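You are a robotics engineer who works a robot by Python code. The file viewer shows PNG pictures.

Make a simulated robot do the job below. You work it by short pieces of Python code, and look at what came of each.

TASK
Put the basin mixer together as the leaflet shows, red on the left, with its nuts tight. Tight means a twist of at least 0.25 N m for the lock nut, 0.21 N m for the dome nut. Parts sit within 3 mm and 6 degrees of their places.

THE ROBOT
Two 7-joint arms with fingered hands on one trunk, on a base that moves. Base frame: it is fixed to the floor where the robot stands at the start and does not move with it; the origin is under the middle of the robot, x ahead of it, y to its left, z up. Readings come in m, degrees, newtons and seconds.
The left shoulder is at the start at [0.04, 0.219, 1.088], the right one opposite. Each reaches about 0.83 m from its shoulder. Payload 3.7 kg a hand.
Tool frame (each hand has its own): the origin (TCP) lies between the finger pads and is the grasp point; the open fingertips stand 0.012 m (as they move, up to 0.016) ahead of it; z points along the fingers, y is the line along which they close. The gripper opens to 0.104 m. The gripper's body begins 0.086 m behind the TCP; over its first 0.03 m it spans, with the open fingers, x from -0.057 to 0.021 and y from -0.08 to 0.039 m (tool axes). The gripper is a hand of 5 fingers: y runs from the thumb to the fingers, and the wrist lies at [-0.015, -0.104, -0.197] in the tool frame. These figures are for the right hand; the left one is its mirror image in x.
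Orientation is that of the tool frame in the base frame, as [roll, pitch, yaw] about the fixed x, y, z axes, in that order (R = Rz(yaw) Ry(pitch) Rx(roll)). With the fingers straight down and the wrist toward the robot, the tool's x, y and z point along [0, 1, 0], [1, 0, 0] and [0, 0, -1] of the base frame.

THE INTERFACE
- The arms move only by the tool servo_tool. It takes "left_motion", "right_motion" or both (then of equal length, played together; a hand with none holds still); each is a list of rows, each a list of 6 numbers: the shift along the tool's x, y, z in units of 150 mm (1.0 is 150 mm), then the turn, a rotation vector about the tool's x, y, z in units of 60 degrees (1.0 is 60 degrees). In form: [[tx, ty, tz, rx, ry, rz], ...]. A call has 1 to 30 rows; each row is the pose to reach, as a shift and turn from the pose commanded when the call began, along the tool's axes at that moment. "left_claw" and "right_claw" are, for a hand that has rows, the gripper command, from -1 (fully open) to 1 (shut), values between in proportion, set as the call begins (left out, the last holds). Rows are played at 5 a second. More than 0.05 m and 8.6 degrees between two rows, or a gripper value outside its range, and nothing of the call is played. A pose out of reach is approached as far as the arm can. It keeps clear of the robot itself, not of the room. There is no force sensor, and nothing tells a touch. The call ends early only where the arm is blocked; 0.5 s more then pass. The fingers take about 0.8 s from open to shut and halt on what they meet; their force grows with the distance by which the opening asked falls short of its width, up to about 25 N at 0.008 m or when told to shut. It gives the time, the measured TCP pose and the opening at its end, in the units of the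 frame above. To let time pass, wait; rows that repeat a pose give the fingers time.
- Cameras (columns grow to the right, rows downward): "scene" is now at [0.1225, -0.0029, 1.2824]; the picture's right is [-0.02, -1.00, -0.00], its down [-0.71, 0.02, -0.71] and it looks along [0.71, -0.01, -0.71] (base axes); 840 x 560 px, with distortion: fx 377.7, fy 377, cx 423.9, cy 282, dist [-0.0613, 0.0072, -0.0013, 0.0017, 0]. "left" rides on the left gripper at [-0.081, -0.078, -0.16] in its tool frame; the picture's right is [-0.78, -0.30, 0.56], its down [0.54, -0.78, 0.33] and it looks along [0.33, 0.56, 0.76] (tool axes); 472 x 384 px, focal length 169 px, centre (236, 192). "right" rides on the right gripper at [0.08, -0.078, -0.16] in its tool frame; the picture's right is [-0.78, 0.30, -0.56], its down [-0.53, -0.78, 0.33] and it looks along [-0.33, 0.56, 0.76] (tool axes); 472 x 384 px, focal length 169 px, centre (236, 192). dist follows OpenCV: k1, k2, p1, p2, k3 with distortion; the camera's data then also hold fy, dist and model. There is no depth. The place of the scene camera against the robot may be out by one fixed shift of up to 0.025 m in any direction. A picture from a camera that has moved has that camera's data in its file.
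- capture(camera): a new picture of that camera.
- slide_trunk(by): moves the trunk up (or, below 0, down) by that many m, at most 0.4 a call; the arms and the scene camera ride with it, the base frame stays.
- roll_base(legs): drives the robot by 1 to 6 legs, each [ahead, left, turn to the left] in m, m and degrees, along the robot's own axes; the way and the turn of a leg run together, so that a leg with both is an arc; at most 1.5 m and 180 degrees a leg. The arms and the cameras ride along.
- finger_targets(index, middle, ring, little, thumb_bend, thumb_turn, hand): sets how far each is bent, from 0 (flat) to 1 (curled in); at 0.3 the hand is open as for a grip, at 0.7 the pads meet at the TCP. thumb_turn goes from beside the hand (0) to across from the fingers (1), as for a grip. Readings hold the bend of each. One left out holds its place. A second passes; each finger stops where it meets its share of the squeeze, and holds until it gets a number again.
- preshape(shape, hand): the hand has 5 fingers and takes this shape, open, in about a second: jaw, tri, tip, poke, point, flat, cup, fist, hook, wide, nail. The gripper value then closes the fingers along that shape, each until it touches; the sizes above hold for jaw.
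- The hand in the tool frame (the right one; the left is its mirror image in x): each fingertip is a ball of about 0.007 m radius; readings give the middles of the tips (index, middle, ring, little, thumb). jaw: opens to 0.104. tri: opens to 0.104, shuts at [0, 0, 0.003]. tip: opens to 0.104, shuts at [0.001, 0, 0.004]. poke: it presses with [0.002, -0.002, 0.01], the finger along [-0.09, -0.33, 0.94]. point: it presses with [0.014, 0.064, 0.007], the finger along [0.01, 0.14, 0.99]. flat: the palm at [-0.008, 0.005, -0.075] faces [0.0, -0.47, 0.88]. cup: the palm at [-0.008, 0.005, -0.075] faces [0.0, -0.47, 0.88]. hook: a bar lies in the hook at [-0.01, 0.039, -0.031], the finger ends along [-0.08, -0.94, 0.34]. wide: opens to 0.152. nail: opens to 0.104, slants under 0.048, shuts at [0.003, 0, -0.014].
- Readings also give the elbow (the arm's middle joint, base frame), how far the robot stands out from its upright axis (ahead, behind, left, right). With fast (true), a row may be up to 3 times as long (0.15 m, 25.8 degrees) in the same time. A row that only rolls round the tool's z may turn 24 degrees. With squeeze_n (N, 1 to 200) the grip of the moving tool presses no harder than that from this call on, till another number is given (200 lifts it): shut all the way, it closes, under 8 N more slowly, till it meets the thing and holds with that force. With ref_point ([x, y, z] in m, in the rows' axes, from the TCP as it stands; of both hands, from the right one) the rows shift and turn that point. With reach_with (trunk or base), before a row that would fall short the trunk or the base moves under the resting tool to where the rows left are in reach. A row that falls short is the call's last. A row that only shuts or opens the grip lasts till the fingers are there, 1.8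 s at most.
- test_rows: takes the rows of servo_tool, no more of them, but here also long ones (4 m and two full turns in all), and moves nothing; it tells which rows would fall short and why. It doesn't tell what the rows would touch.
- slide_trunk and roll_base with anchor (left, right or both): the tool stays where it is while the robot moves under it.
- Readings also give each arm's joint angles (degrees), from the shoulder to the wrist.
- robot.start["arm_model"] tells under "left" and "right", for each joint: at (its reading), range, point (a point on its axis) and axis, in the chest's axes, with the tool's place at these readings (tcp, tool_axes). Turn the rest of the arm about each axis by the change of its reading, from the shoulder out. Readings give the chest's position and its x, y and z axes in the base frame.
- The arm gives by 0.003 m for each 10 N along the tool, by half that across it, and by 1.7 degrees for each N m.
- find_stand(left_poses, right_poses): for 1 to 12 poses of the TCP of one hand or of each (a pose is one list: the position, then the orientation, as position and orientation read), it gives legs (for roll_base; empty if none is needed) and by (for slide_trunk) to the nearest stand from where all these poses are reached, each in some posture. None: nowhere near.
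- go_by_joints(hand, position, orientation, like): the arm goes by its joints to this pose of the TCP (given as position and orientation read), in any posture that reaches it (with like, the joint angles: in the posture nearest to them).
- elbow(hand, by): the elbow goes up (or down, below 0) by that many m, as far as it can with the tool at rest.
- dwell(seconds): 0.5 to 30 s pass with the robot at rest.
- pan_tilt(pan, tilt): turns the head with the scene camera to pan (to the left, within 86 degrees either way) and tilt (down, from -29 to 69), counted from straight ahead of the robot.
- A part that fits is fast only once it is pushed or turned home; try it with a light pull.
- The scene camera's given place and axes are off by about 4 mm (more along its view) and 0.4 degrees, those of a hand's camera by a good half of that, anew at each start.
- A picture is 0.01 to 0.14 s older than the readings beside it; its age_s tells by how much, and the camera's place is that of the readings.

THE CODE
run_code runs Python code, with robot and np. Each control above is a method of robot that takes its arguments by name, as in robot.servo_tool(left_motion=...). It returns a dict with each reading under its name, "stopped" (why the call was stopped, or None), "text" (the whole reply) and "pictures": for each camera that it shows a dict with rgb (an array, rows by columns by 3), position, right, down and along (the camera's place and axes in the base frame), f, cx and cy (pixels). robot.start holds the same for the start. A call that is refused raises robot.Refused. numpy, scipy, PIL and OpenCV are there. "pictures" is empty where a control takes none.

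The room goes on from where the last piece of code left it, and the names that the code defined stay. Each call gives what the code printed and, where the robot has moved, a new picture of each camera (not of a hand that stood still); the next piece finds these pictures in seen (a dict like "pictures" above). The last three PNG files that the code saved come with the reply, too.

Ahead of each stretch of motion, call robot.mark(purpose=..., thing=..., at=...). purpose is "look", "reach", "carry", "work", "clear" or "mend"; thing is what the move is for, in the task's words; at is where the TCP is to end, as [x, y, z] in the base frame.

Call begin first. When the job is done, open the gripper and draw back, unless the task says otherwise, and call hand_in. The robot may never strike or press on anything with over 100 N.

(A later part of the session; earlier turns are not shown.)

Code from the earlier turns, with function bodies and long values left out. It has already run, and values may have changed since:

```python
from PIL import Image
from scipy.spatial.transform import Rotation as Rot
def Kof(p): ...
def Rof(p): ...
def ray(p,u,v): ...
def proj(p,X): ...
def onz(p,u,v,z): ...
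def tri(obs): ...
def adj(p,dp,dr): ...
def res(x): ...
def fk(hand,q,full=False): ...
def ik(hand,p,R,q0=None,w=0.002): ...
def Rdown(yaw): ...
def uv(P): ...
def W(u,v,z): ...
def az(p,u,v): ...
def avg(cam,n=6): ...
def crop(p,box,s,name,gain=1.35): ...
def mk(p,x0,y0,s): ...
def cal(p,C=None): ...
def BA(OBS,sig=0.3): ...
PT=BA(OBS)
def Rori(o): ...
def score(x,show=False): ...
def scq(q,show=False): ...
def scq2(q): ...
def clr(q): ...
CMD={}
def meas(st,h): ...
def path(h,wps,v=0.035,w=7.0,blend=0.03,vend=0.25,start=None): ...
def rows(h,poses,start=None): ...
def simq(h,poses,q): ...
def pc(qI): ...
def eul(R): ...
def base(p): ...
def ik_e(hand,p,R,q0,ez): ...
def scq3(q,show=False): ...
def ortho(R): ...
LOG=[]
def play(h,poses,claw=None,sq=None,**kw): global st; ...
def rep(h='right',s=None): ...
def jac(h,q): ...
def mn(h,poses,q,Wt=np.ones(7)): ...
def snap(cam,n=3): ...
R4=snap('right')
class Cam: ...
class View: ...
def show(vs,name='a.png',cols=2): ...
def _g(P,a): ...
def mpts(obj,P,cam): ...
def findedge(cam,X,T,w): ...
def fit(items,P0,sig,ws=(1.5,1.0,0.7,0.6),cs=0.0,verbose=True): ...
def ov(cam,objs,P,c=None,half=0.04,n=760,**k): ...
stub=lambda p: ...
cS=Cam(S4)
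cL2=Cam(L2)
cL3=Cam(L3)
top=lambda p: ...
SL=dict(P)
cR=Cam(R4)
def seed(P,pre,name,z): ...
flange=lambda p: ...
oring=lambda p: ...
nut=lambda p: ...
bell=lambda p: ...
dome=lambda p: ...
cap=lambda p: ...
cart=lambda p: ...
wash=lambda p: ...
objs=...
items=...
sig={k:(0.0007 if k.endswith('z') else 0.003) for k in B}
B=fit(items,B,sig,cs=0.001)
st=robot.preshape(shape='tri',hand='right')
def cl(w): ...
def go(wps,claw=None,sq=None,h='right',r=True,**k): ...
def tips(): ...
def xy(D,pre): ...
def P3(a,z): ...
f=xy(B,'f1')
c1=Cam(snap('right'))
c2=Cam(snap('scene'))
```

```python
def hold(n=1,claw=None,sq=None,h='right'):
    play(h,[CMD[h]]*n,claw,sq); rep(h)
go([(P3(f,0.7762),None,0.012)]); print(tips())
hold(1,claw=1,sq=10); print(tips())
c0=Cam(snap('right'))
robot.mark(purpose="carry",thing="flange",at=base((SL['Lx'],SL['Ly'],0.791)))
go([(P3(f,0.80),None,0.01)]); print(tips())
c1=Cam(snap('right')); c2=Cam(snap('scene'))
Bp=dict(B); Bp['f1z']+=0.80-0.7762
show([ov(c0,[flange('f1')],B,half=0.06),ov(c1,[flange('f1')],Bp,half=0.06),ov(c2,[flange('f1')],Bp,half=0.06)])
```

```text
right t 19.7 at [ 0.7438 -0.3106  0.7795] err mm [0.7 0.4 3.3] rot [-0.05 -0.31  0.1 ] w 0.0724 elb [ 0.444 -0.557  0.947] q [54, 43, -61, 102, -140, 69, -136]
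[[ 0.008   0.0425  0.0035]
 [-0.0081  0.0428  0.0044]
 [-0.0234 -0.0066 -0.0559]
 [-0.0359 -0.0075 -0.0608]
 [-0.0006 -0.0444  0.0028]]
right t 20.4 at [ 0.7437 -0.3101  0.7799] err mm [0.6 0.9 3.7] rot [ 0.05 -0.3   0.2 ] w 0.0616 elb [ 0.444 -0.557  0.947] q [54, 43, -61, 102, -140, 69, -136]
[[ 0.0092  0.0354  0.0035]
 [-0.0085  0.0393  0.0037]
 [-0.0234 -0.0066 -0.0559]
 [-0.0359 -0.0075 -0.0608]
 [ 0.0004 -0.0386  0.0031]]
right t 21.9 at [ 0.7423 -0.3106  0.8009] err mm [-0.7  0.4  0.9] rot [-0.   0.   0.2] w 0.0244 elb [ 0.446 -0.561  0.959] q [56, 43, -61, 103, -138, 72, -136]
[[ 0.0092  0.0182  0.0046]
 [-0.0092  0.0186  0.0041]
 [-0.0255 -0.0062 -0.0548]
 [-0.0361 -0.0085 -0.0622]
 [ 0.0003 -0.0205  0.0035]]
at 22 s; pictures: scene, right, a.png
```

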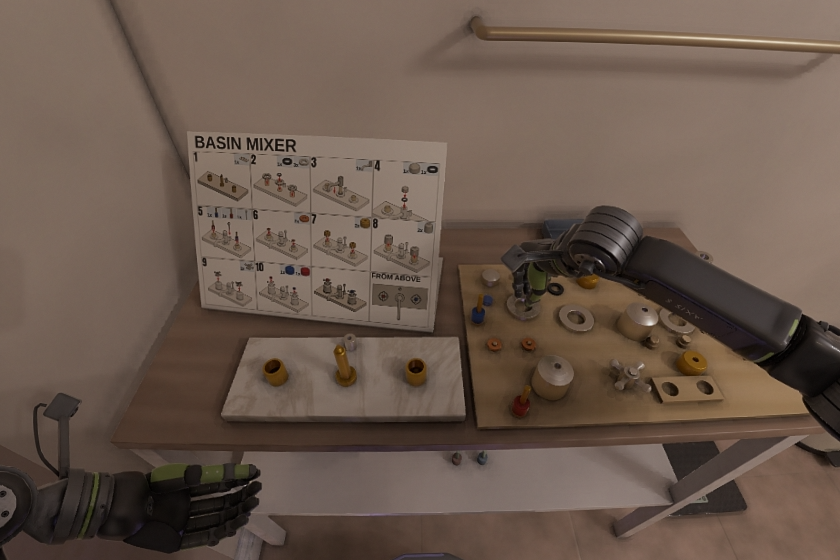

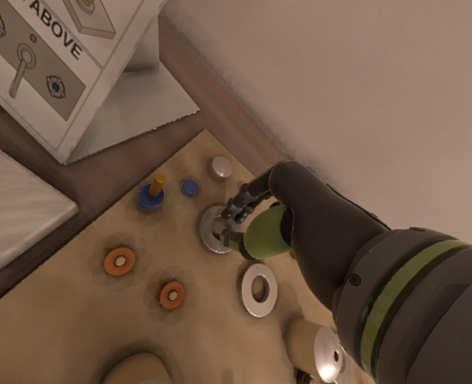

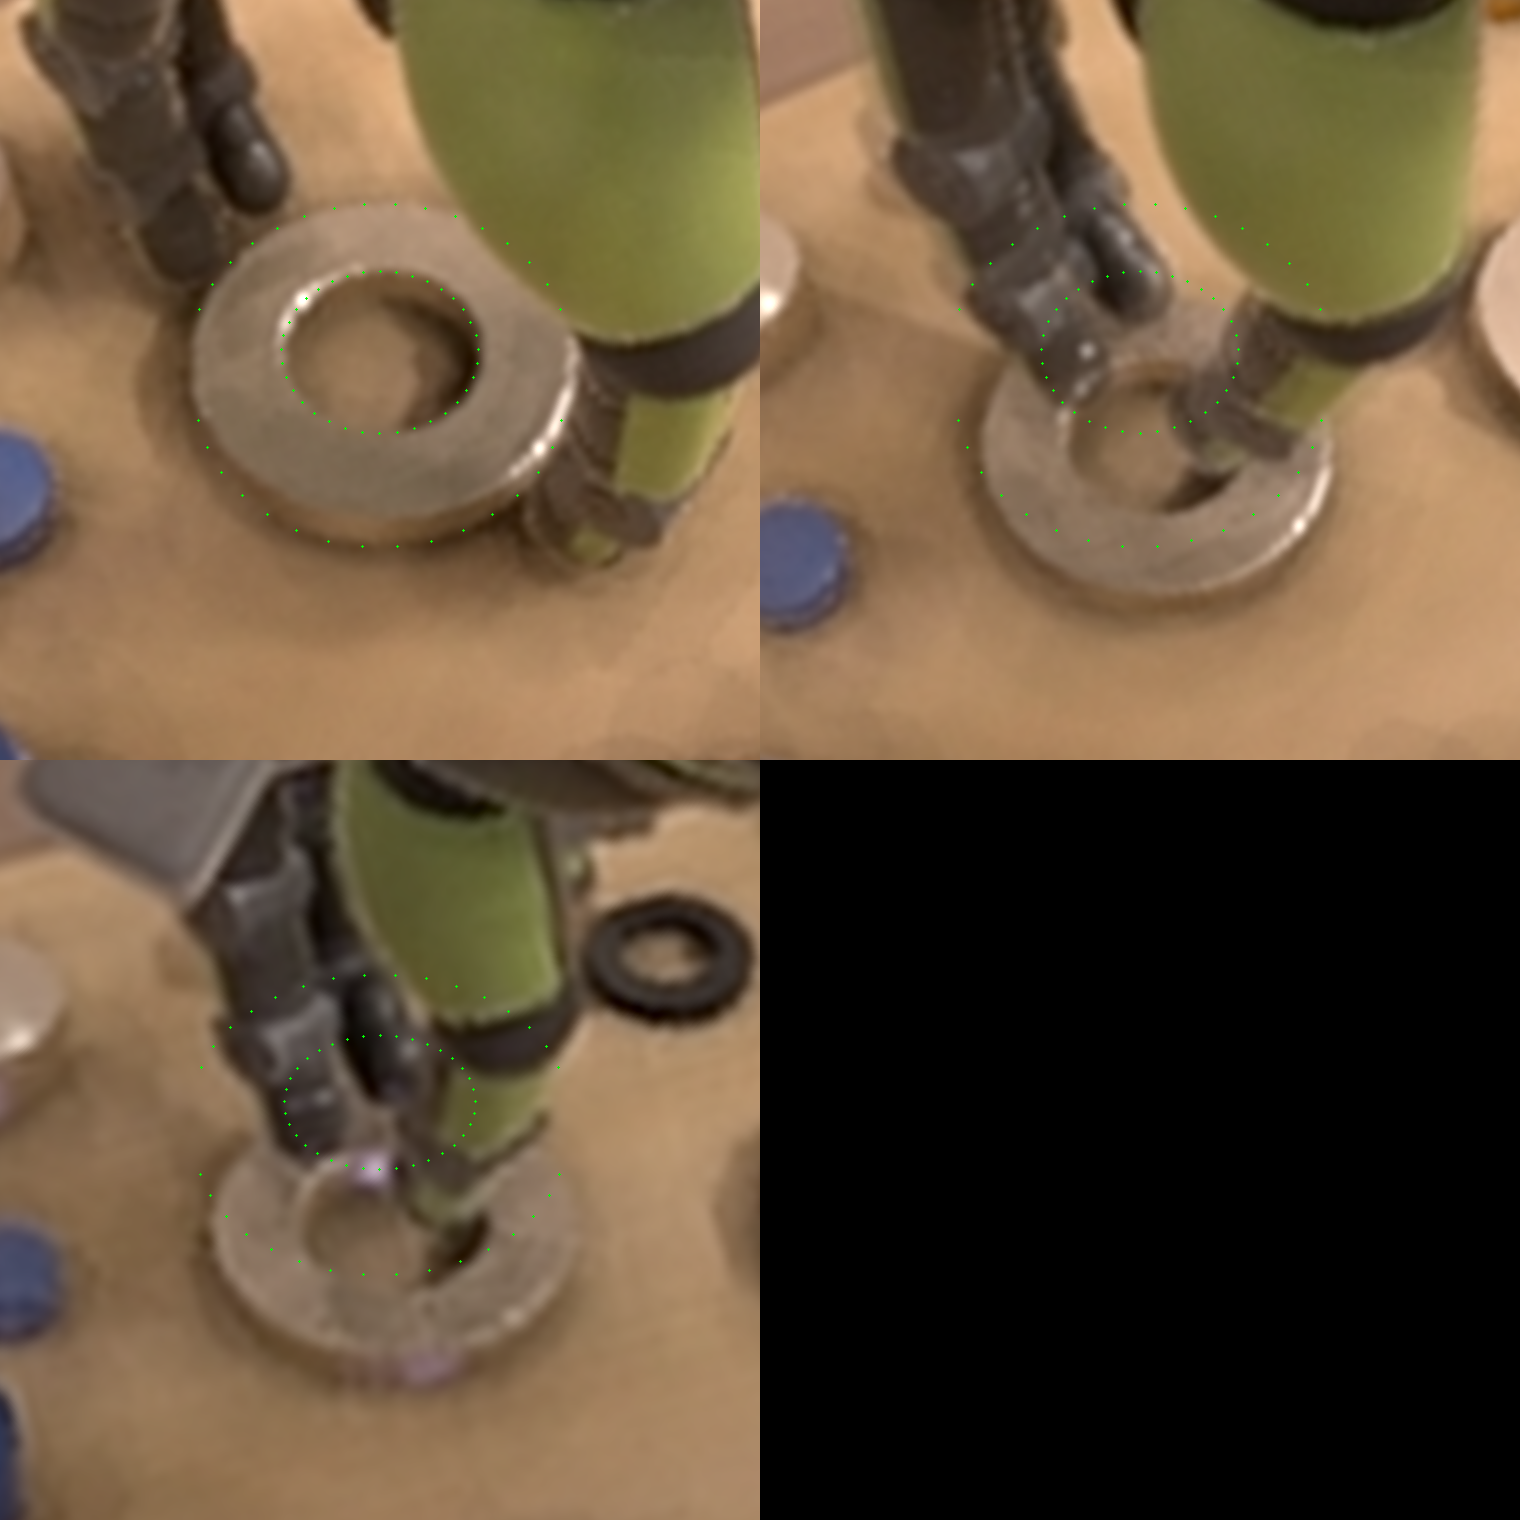

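```python
def sub(D,pre,more=()): return {pre+k:s for k,s in more}
def loc(cams,obj,D,sz=0.0003,sxy=0.003,tilt=0,extra={},**k):
    pre=obj[0]; D=dict(D); sig={pre+'x':sxy,pre+'y':sxy,pre+'z':sz}
    if tilt:
        D.setdefault(pre+'a',0);D.setdefault(pre+'b',0); sig[pre+'a']=tilt; sig[pre+'b']=tilt
    sig.update(extra)
    return fit([(c,obj) for c in cams],D,sig,**k)
fl_near=('f1',[('c','fi','fh',(-110,110)),('c','fo','fh',(-90,90)),('c','fo',0,'near')])
for c in (c0,c1,c2): Q=loc([c],fl_near,B)
def tipov(cam,s,half=0.06,n=760):
    p,R=s; v=View(cam,p,half,n)
    for t in s_t:
        X=p+R@t; x,y=v.pr(X)[0]; r=0.007/v.k*np.linalg.norm(p-cam.o)/np.linalg.norm(X-cam.o); v.dr.ellipse([x-r,y-r,x+r,y+r],outline=(0,255,0))
    return v
s_t=tips()[[0,1,4]]
show([tipov(c1,meas(st,'right'),0.04),tipov(c2,meas(st,'right'),0.04)])
```

```text
f1x=742.8(0.2) f1y=-311.6(0.2) f1z=765.5(0.3) | med res 0.11 px
f1x=742.4(0.2) f1y=-312.6(0.2) f1z=765.5(0.3) | med res 0.24 px
f1x=742.1(0.4) f1y=-311.4(0.3) f1z=765.5(0.3) | med res 0.21 px
at 22 s; pictures: a.png
```

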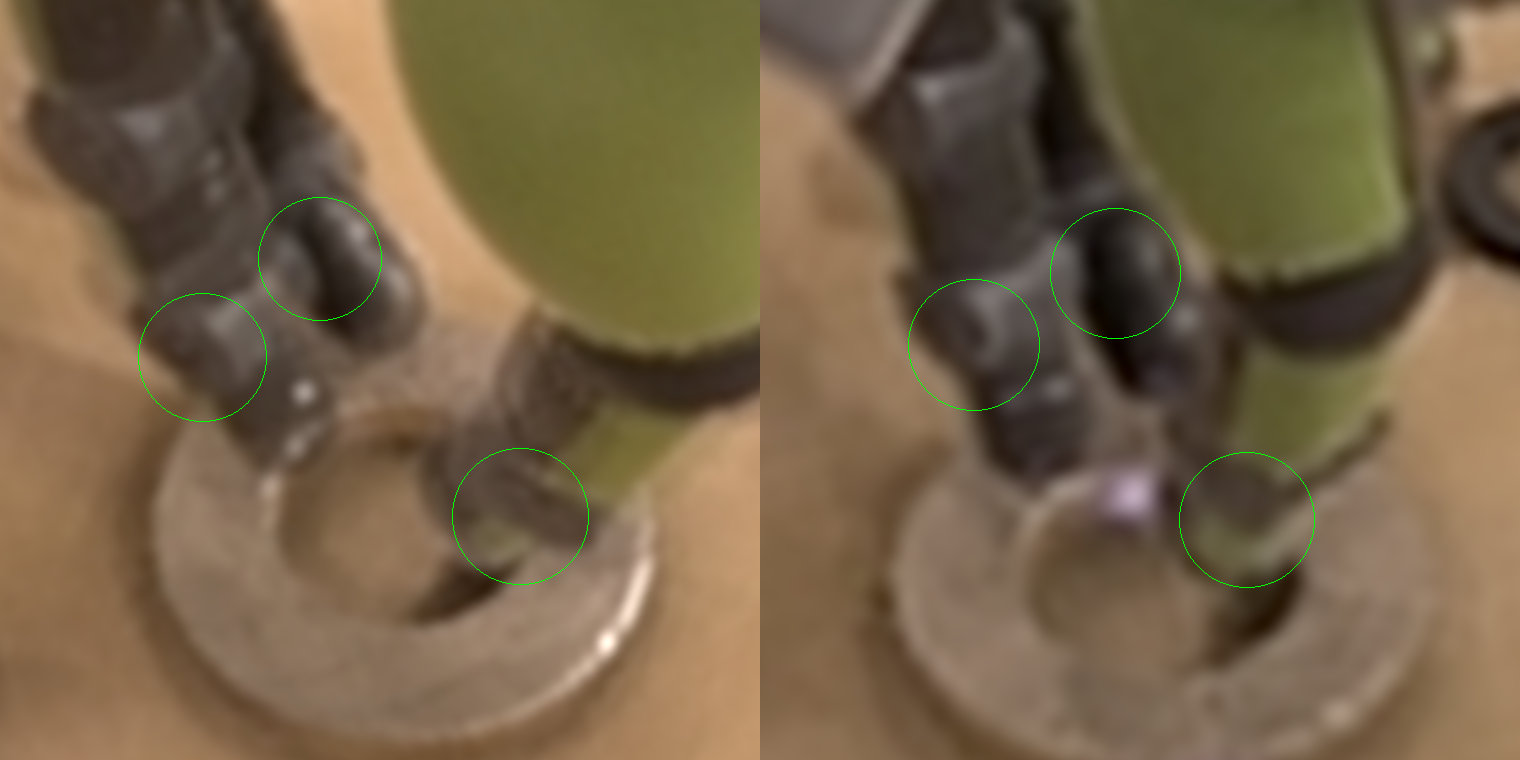

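```python
st=robot.dwell(seconds=0.5); rep(); print(tips())
c1=Cam(snap('right')); c2=Cam(snap('scene'))
s_t=tips()[[0,1,4]]
show([tipov(c1,meas(st,'right'),0.03),tipov(c2,meas(st,'right'),0.03)])
```

```text
right t 23.0 at [ 0.7422 -0.3104  0.8006] err mm [-0.8  0.5  0.6] rot [-0.   0.   0.2] w 0.0002 elb [ 0.445 -0.557  0.958] q [56, 43, -61, 103, -138, 72, -136]
[[ 0.0096  0.0029  0.0039]
 [-0.0089  0.004   0.0033]
 [-0.0255 -0.0062 -0.0548]
 [-0.0361 -0.0085 -0.0622]
 [-0.0002 -0.007   0.0035]]
at 23 s; pictures: scene, right, a.png
```

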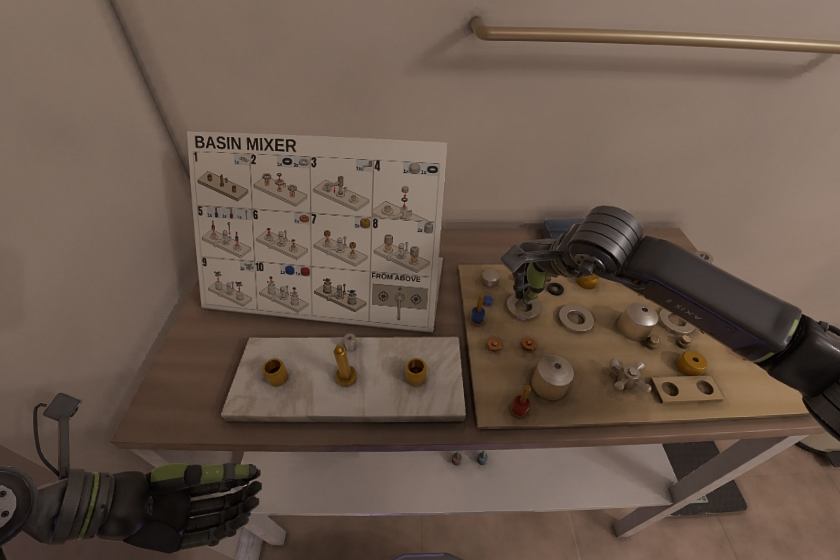

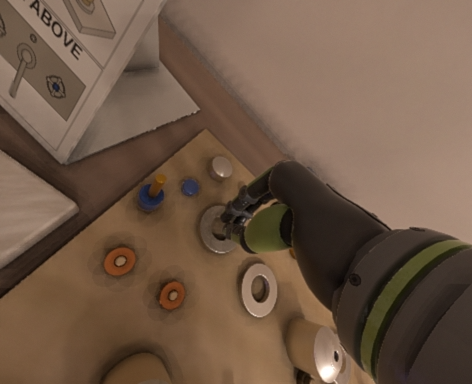

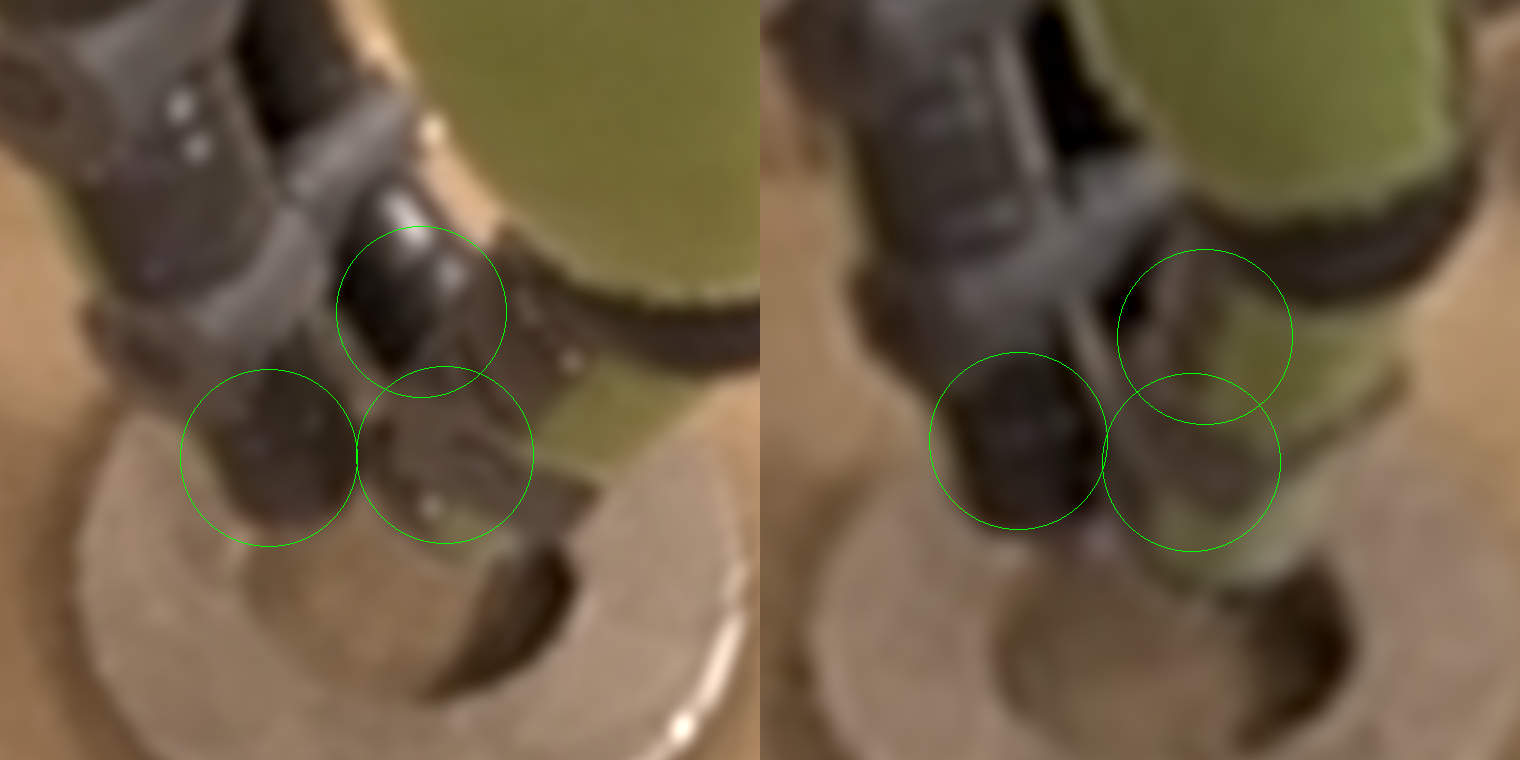

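```python
robot.mark(purpose="mend",thing="flange",at=base((0.7427,-0.3116,0.78)))
f=np.array([0.7430,-0.3116])
play('right',[CMD['right']]*2+path('right',[(P3(f,0.7797),None,0.008)]),claw=cl(0.068),sq=20); rep(); print(tips()[[0,1,4]])
hold(3,claw=1); print(tips()[[0,1,4]])
c0=Cam(snap('right'))
show([ov(c0,[flange('f1')],B,half=0.06)])
```

```text
right t 25.5 at [ 0.7428 -0.3106  0.7818] err mm [-0.2  1.   2.1] rot [-0.   0.   0.2] w 0.0669 elb [ 0.444 -0.561  0.947] q [53, 43, -60, 102, -140, 70, -137]
[[ 0.0092  0.0421  0.0038]
 [-0.0086  0.0405  0.0039]
 [-0.0003 -0.0431  0.0031]]
right t 27.0 at [ 0.7416 -0.3109  0.782 ] err mm [-1.4  0.7  2.3] rot [-0.   0.   0.2] w 0.0483 elb [ 0.444 -0.561  0.947] q [53, 43, -60, 102, -140, 70, -137]
[[ 0.0092  0.0306  0.0038]
 [-0.0095  0.0302  0.004 ]
 [ 0.     -0.0355  0.0032]]
at 27 s; pictures: scene, right, a.png
```

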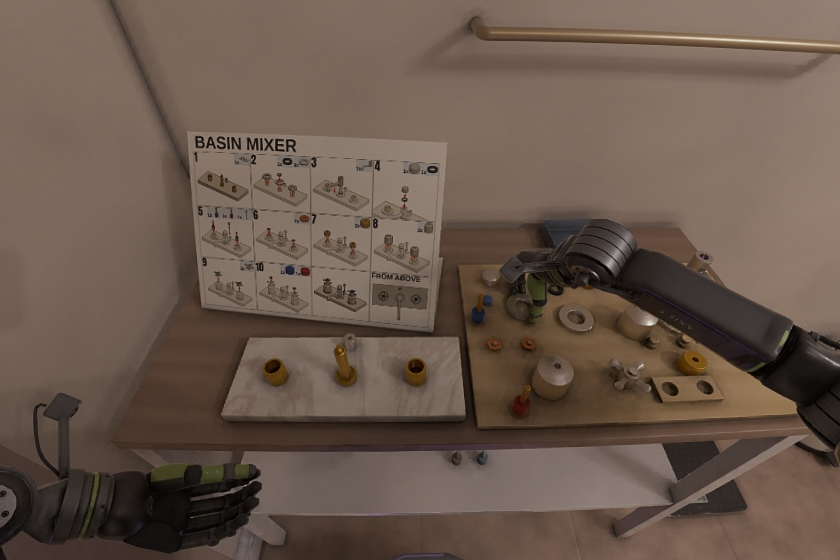

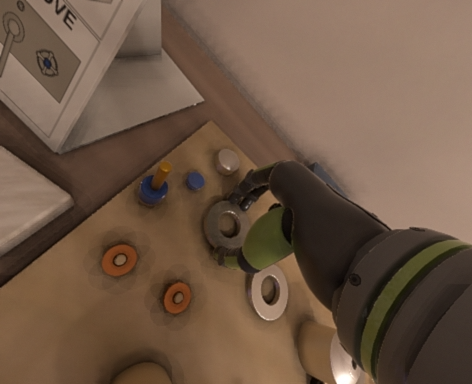

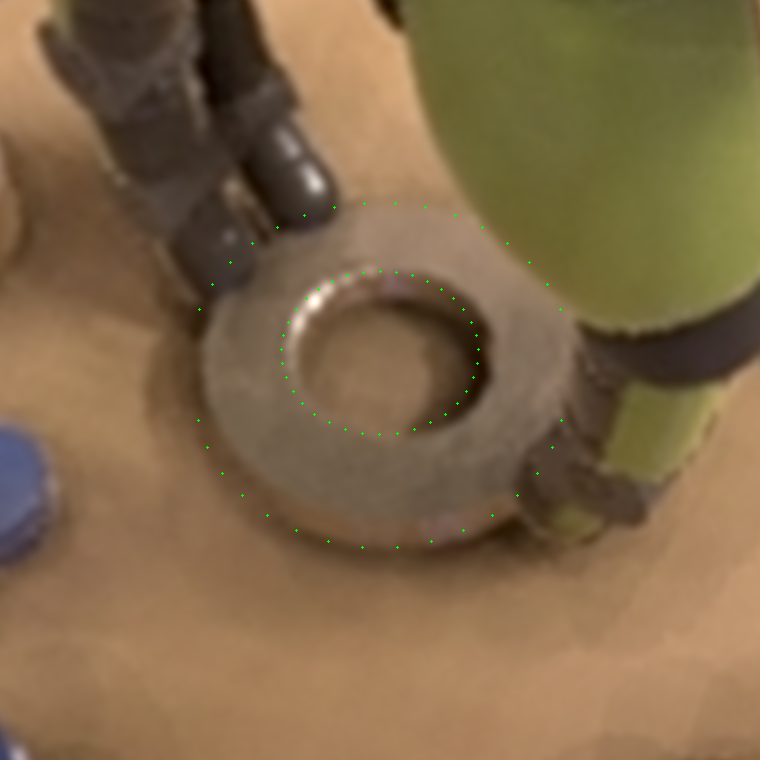

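```python
import json,glob
fs=sorted(glob.glob('pics/*_right.json'))
prev=None;RP=[]
for fn in fs:
    j=json.load(open(fn))
    if prev is None: print(j)
    if prev!=j.get('position'): RP.append(fn); print(fn,uv(j['position']))
    prev=j.get('position')
```

```text
{'position': [0.3829, -0.1981, 1.2006], 'right': [0.2968, -0.7761, 0.5564], 'down': [-0.7772, -0.5348, -0.3313], 'along': [0.5547, -0.3341, -0.762], 'f': 169.4, 'cx': 236.0, 'cy': 192.0, 'age_s': 0.069}
pics/000_right.json [ 0.316  -0.2932  1.2006]
pics/003_right.json [ 0.583  -0.332   1.2014]
pics/019_right.json [ 0.5831 -0.3319  1.2014]
pics/024_right.json [ 0.5833 -0.3317  1.2013]
pics/028_right.json [ 0.5838 -0.3322  1.2013]
pics/030_right.json [ 0.5837 -0.3324  1.2014]
pics/036_right.json [ 0.5825 -0.333   1.2019]
pics/047_right.json [ 0.5822 -0.333   1.202 ]
pics/049_right.json [ 0.6506 -0.2443  0.9653]
pics/058_right.json [ 0.6491 -0.2455  0.9396]
pics/062_right.json [ 0.6499 -0.2459  0.9601]
pics/063_right.json [ 0.6499 -0.2459  0.96  ]
pics/070_right.json [ 0.6499 -0.2458  0.96  ]
pics/079_right.json [ 0.6495 -0.2464  0.9417]
at 27 s; pictures: none, as the robot has not moved
```

```python
def load(fn):
    j=json.load(open(fn)); p={k:(np.array(v) if isinstance(v,list) else v) for k,v in j.items()}
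    p['rgb']=np.array(Image.open(fn[:-4]+'png').convert('RGB')); p['cam']=fn.split('_')[-1][:-5]; return p
cs_=[Cam(load('pics/%03d_right.json'%i)) for i in (49,58,70,79)]
wash=lambda p:(p,[('c','wr','wh','far'),('c','wr','wh-.003','near')])
ob=[cap('kb'),wash('w1'),wash('w2'),cart('cb'),dome('d'),('f2',[('c','fi','fh','all'),('c','fo','fh',(100,300))])]
o0=[c.o.copy() for c in cs_]
sg={k:0.002 for k in ['wr','wh','kr','kh','dr','dh','cr','ch','sr','sh']}
for o in ob: sg.update({o[0]+'x':.001,o[0]+'y':.001,o[0]+'z':.0005})
Q=fit([(c,o) for c in cs_ for o in ob],B,sg,cs=0.002)
for c,zc in zip(cs_,(0.805,0.7762,0.80,0.7797)): print(c.o,'cam z - cmd z',round(c.o[2]-zc,4))
show([ov(cs_[3],ob,Q,(0.70,-0.3,0.77),0.12,1100)])
```

```text
wr=10.6(0.1) wh=14.2(1.5) kr=9.9(0.2) kh=7.7(0.8) dr=15.6(0.2) dh=15.2(0.7) cr=10.7(0.1) ch=26.7(1.1) sr=4.0(0.1) sh=64.6(0.9) kbx=756.1(0.5) kby=-250.0(0.4) kbz=766.1(0.5) w1x=656.0(0.4) w1y=-247.4(0.4) w1z=766.3(0.4) w2x=656.0(0.4) w2y=-302.3(0.6) w2z=764.9(0.4) cbx=712.1(0.5) cby=-227.5(0.4) cbz=765.5(0.5) dx=809.8(0.6) dy=-263.8(0.4) dz=765.7(0.5) f2x=710.4(0.4) f2y=-397.0(0.5) f2z=765.5(0.4) | med res 0.15 px
cam shifts mm [[-0.9, -0.2, -0.1], [0.4, 0.6, -0.1], [-0.5, 1.1, -0.1], [-0.3, 0.4, -0.8]]
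[ 0.6507 -0.2449  0.9646] cam z - cmd z 0.1596
[ 0.6506 -0.2453  0.9388] cam z - cmd z 0.1626
[ 0.6505 -0.2451  0.9592] cam z - cmd z 0.1592
[ 0.6503 -0.2464  0.9402] cam z - cmd z 0.1605
at 27 s; pictures: a.png
```

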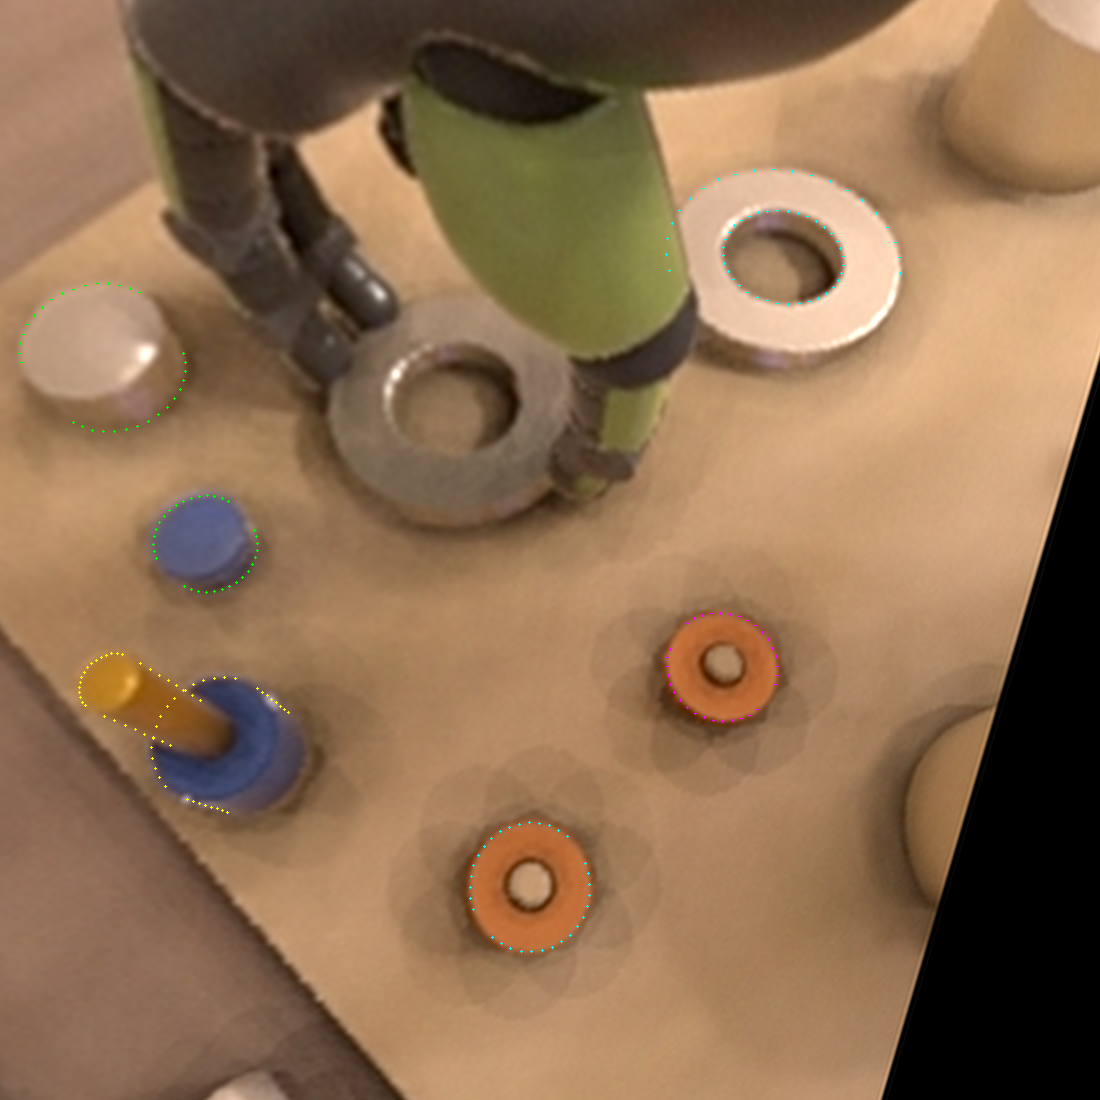

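```python
SN=[]
def C(cam):
    c=Cam(snap(cam)); SN.append(c); return c
robot.mark(purpose="carry",thing="flange",at=base((SL['Lx'],SL['Ly'],0.794)))
go([(P3(f,0.80),None,0.008)]); print(tips()[[0,1,4]])
c1=C('right'); c2=C('scene')
Bp=dict(B); Bp['f1z']+=0.80-0.7808
show([ov(c1,[flange('f1')],Bp,half=0.06),ov(c2,[flange('f1')],Bp,half=0.06)])
```

```text
right t 28.3 at [ 0.7427 -0.3111  0.8003] err mm [-0.3  0.5  0.3] rot [-0.   0.   0.2] w 0.0384 elb [ 0.448 -0.558  0.956] q [55, 43, -60, 103, -138, 72, -137]
[[ 0.0094  0.026   0.0041]
 [-0.0088  0.0257  0.003 ]
 [-0.0002 -0.0299  0.0026]]
at 28 s; pictures: scene, right, a.png
```

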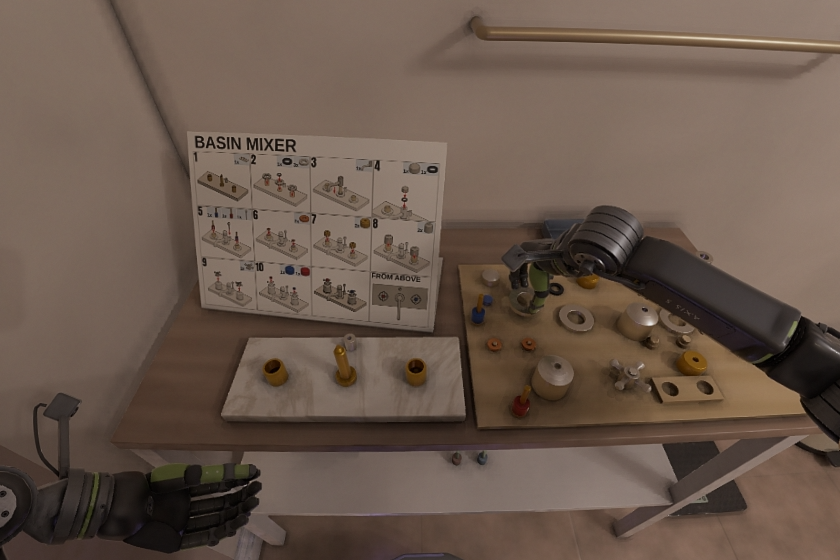

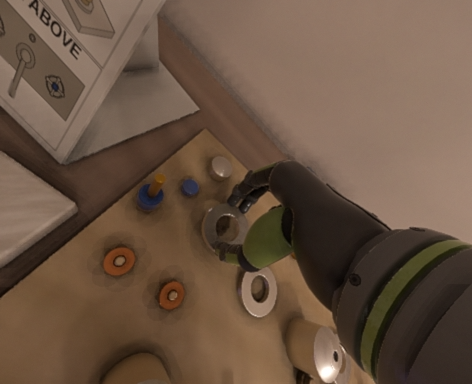

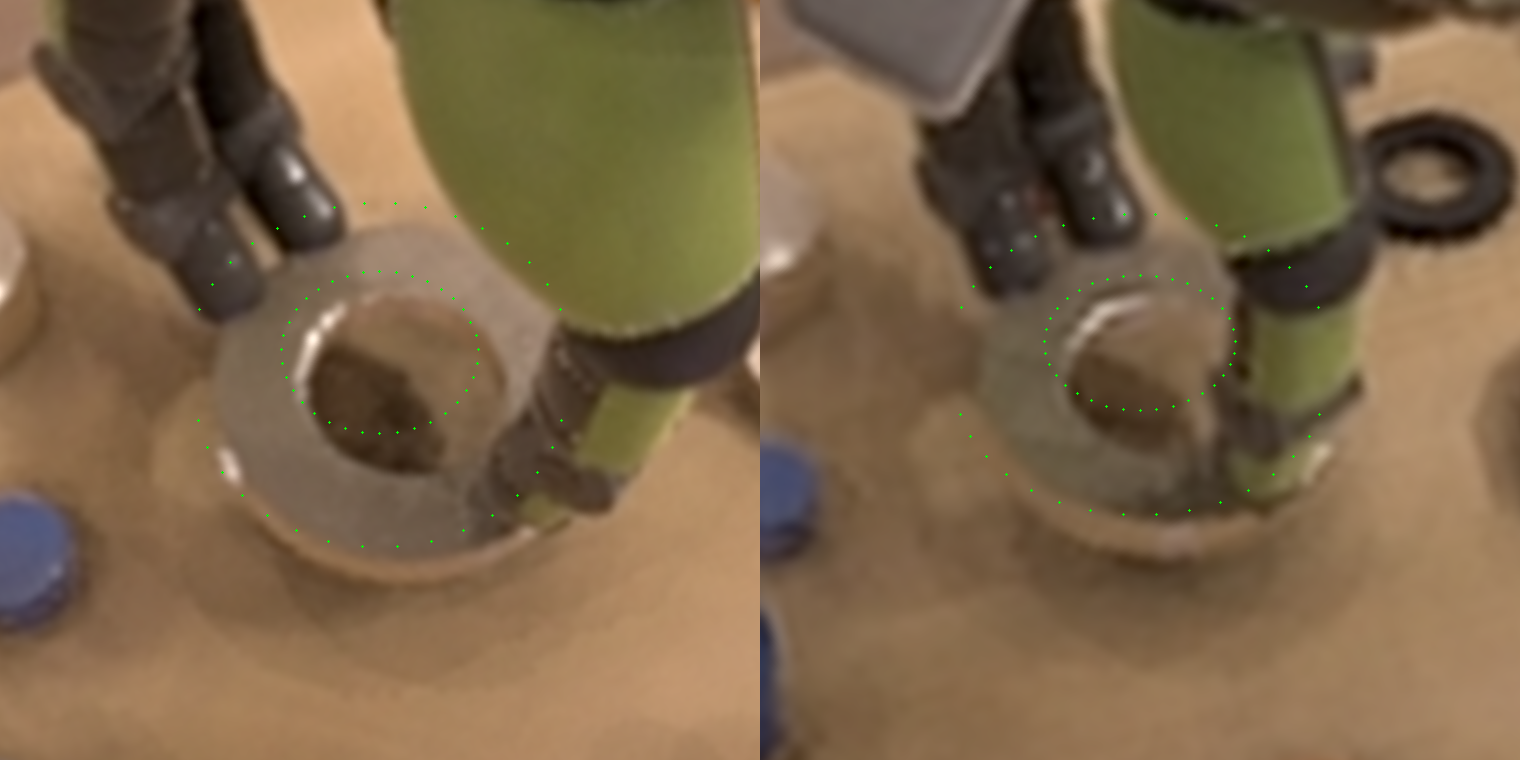

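```python
robot.mark(purpose="mend",thing="flange",at=base(P3(f,0.79)))
go([(P3(f,0.790),None,0.006)])
hold(2,claw=cl(0.070)); print(tips()[[0,1,4]])
c1=C('right'); c2=C('scene')
flA=lambda p:(p,[('c','fi','fh','all'),('c','fo','fh',(-90,90)),('c','fo','fh',(150,260)),('c','fo',0,'near')])
Q=loc([c1],flA('f1'),B,ws=(4,3,2,1,.7))
show([ov(c1,[flA('f1')],Q,half=0.06),ov(c2,[flA('f1')],Q,half=0.06)])
```

```text
right t 29.2 at [ 0.743  -0.3117  0.7916] err mm [ 0.  -0.1  1.6] rot [-0.   0.   0.2] w 0.0384 elb [ 0.447 -0.558  0.951] q [54, 43, -60, 103, -139, 71, -137]
right t 30.8 at [ 0.7431 -0.3116  0.792 ] err mm [ 0.1 -0.   2. ] rot [-0.   0.   0.2] w 0.0693 elb [ 0.445 -0.558  0.955] q [54, 43, -60, 103, -139, 71, -137]
[[ 0.0101  0.0421  0.0046]
 [-0.0084  0.0415  0.0029]
 [ 0.0006 -0.0438  0.0029]]
f1x=737.1(0.2) f1y=-312.8(0.1) f1z=765.5(0.3) | med res 0.20 px
at 31 s; pictures: scene, right, a.png
```

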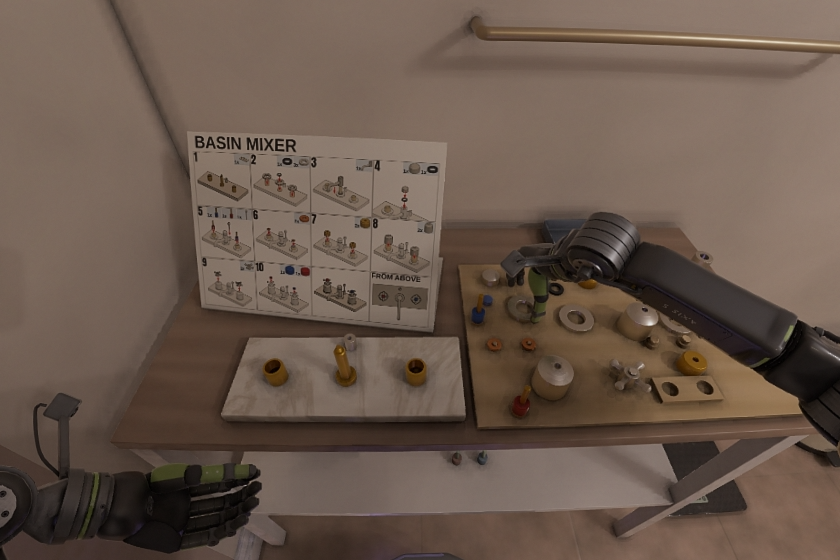

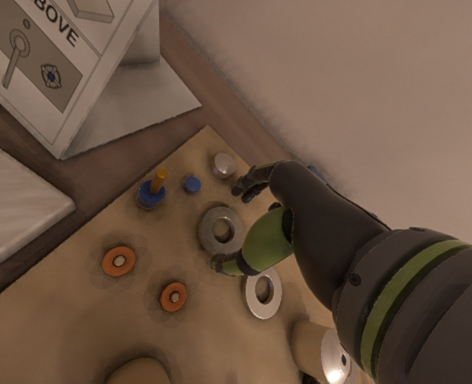

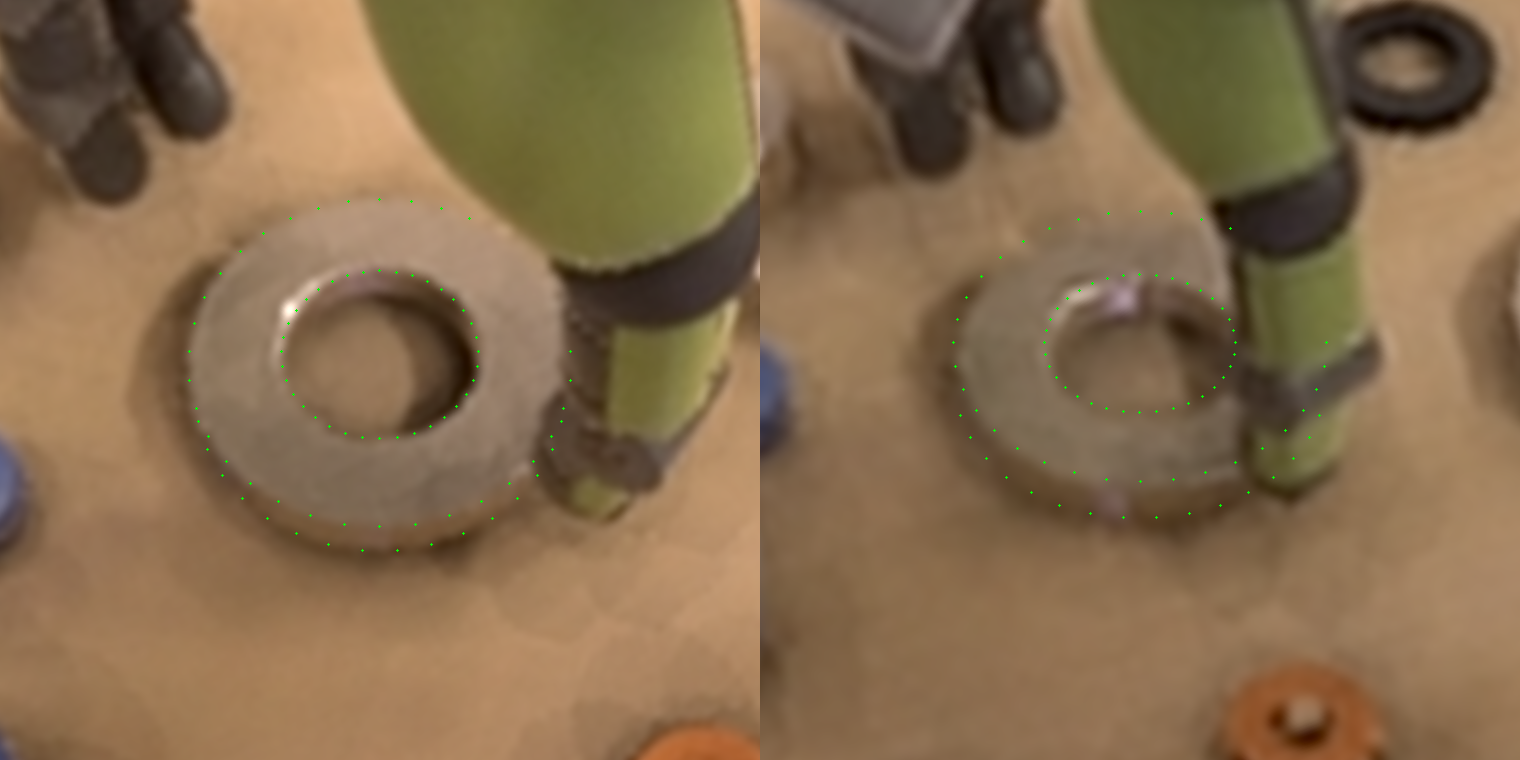

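```python
def Rx(a): return Rot.from_rotvec([np.radians(a),0,0]).as_matrix()
def Ry(a): return Rot.from_rotvec([0,np.radians(a),0]).as_matrix()
B.update(f1x=Q['f1x'],f1y=Q['f1y'])
f=xy(B,'f1')+[0.0012,0.0004]
go([(P3(f,0.787),Rdown(10)@Rx(-1.5),0.006),(P3(f,0.7777),None,0.005)]); print(tips()[[0,1,4]])
def grip(sq,nmax=5,claw=1):
    hold(2,claw=claw,sq=sq); w=st['right_grip_width']
    for i in range(nmax):
        globals()['st']=robot.dwell(seconds=0.5); w2=st['right_grip_width']; print(' w',w2,end='')
        if abs(w2-w)<0.0012: break
        w=w2
    print(); print(tips()[[0,1,4]])
grip(6); rep()
c0=C('right'); show([ov(c0,[flA('f1')],B,half=0.06)])
```

```text
right t 32.2 at [ 0.7375 -0.3136  0.7801] err mm [-0.8 -1.2  2.4] rot [-0.21  0.06  0.2 ] w 0.0693 elb [ 0.436 -0.563  0.949] q [52, 44, -61, 104, -142, 69, -135]
[[ 0.0101  0.0421  0.0046]
 [-0.0084  0.0415  0.0029]
 [ 0.0006 -0.0438  0.0029]]
right t 33.7 at [ 0.7371 -0.3135  0.7804] err mm [-1.2 -1.1  2.7] rot [-0.23  0.16  0.2 ] w 0.0505 elb [ 0.436 -0.563  0.949] q [52, 44, -61, 104, -142, 69, -135]
 w 0.0501
[[ 0.0087  0.0287  0.0036]
 [-0.009   0.0285  0.0037]
 [ 0.0008 -0.0373  0.003 ]]
right t 34.2 at [ 0.7373 -0.3134  0.7805] err mm [-1.1 -1.   2.8] rot [-0.21  0.06  0.2 ] w 0.0501 elb [ 0.436 -0.563  0.949] q [52, 44, -61, 104, -142, 69, -135]
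at 34 s; pictures: scene, right, a.png
```

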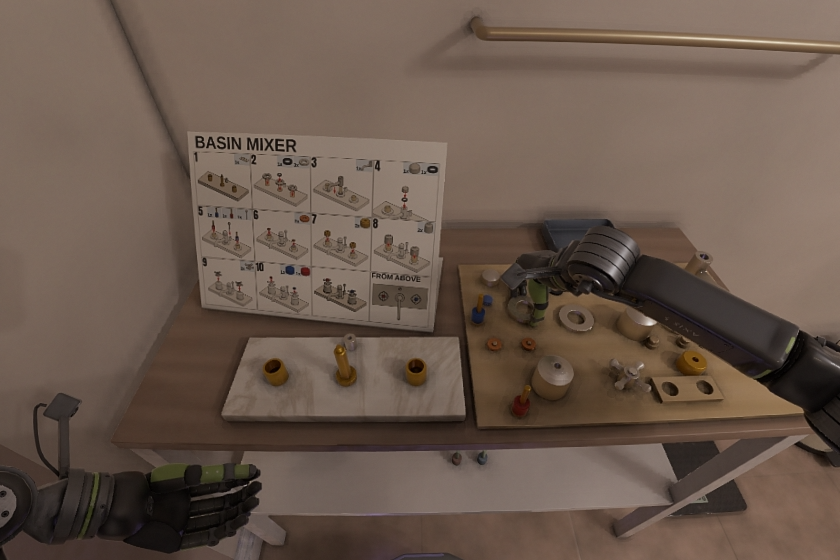

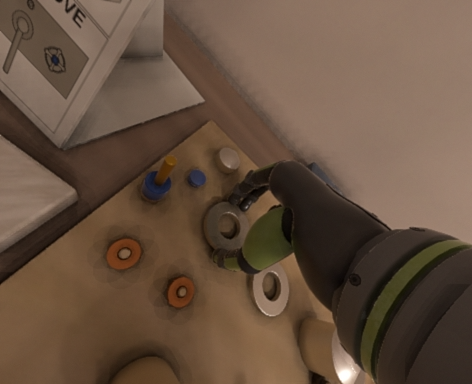

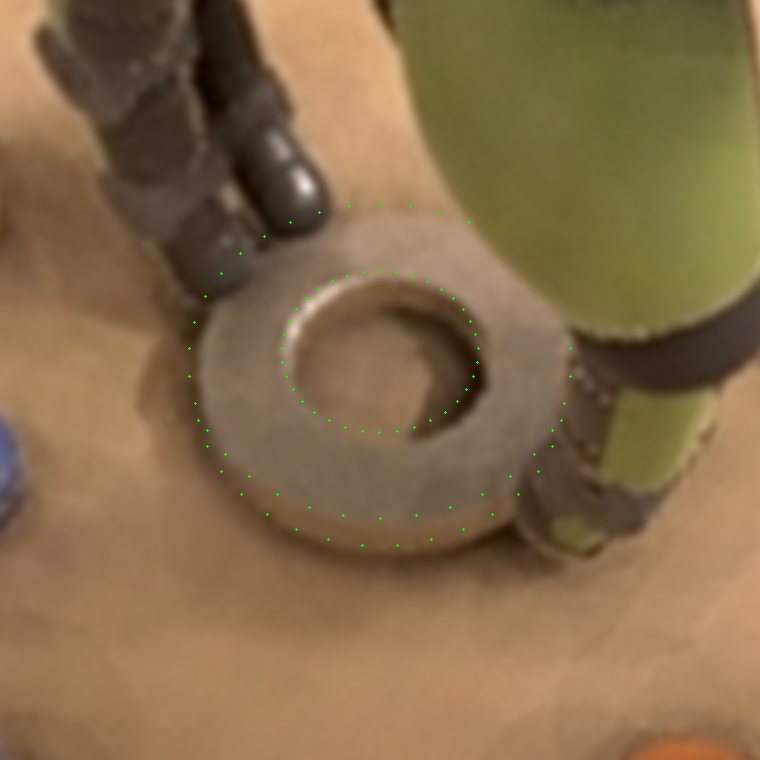

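```python
robot.mark(purpose="carry",thing="flange",at=base((SL['Lx'],SL['Ly'],0.794)))
go([(P3(f,0.796),None,0.005)]); print(tips()[[0,1,4]])
c1=C('right'); c2=C('scene')
Bp=dict(B); Bp['f1z']+=0.796-0.7800
show([ov(c1,[flA('f1')],Bp,half=0.06),ov(c2,[flA('f1')],Bp,half=0.06)])
```

```text
right t 35.9 at [ 0.7375 -0.3118  0.7975] err mm [-0.8  0.6  1.5] rot [-0.31  0.05  0.1 ] w 0.0444 elb [ 0.439 -0.565  0.957] q [54, 44, -60, 105, -140, 71, -135]
[[ 0.0087  0.0264  0.0037]
 [-0.009   0.0285  0.0037]
 [ 0.     -0.0335  0.0029]]
at 36 s; pictures: scene, right, a.png
```

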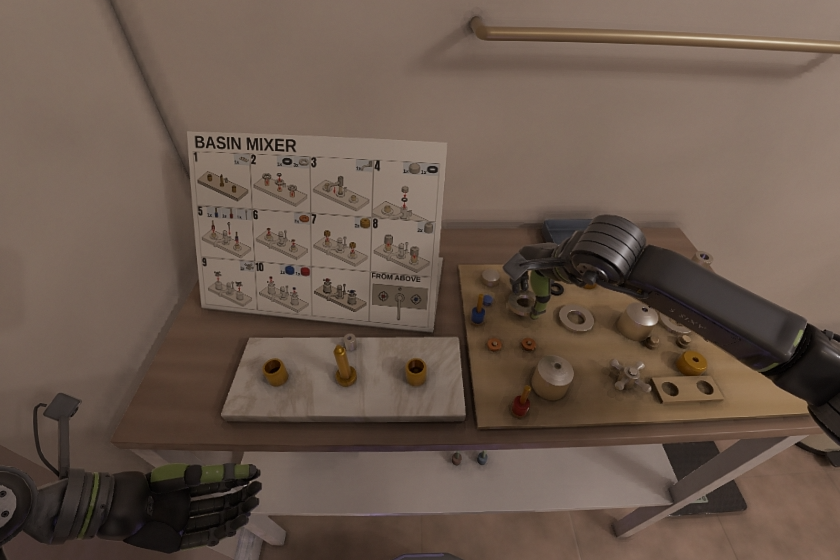

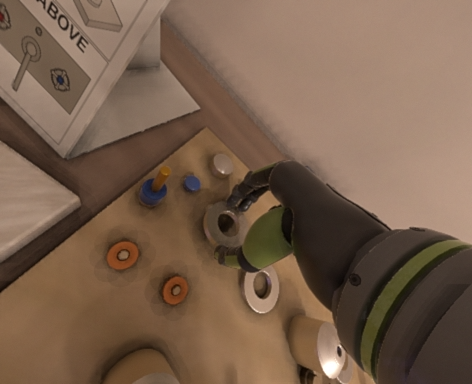

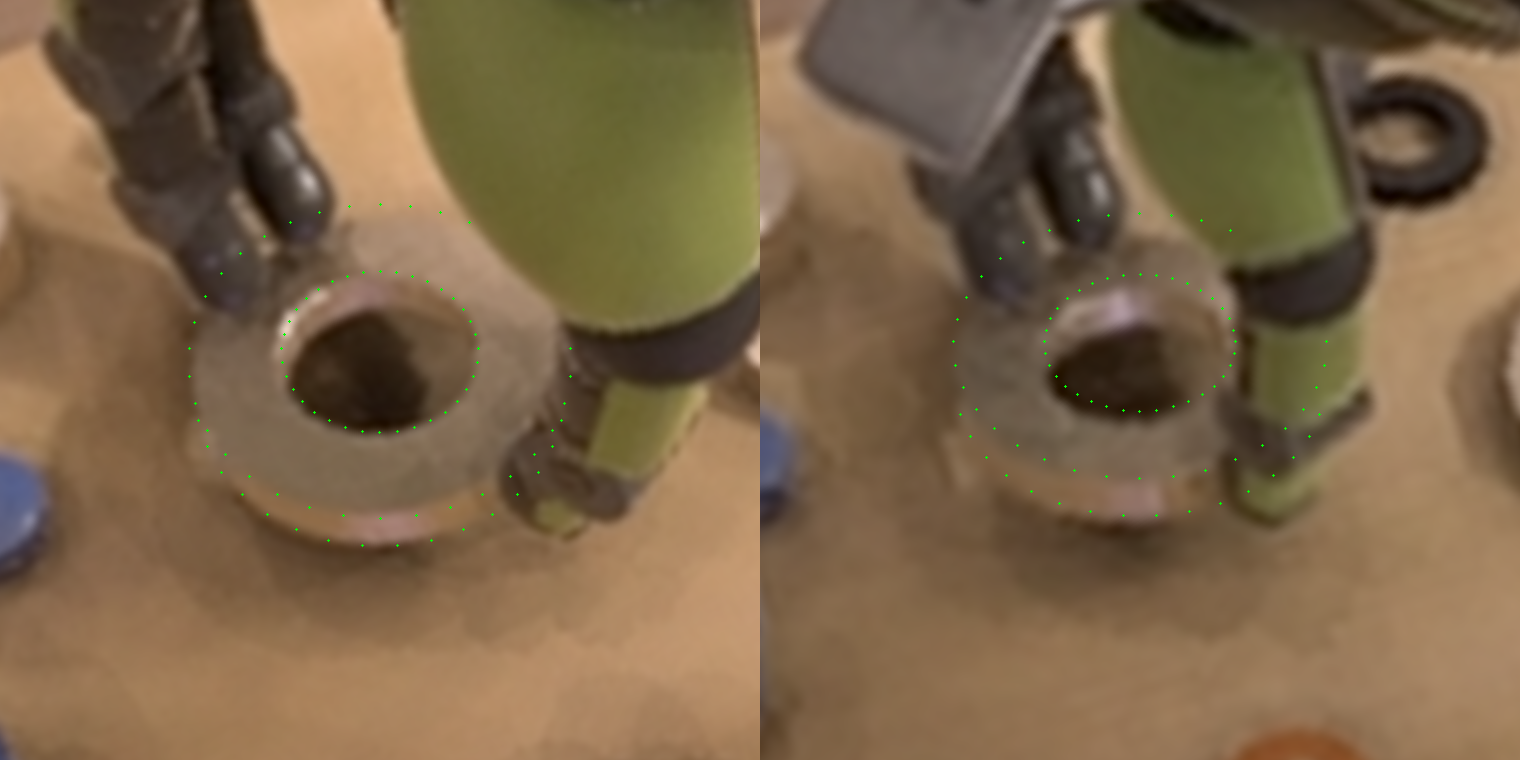

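```python
flB=('f1',[('c','fi','fh','all'),('c','fo','fh',(-80,30)),('c','fo',0,(-60,30)),('c','fi',0,(130,230))])
Bp['f1z']-=0.004; Bp['f1a']=0.15; Bp['f1b']=0
Q=loc([c1,c2],flB,Bp,sz=0.004,tilt=0.15,ws=(3,2,1,.7))
c3=C('left')
p,R=meas(st,'right'); a=np.array([Q['f1a'],Q['f1b'],1]);a/=np.linalg.norm(a)
for t in tips()[[0,1,4]]:
    d=p+R@t-[Q['f1x'],Q['f1y'],Q['f1z']]; print('h',d@a,'r',np.linalg.norm(d-a*(d@a)))
s_t=tips()[[0,1,4]]
show([ov(c1,[flB],Q,half=0.06),ov(c2,[flB],Q,half=0.06),ov(c3,[flB],Q,half=0.07),tipov(c3,(p,R),0.07)])
```

```text
f1x=738.9(0.4) f1y=-314.5(0.3) f1z=777.1(0.6) f1a=40.4(10.4) f1b=50.9(15.6) | med res 0.21 px
h 0.019023835760650604 r 0.02693353903025583
h 0.018509686983891143 r 0.027662316894756376
h 0.015119565208924622 r 0.03518064145389666
at 36 s; pictures: a.png
```

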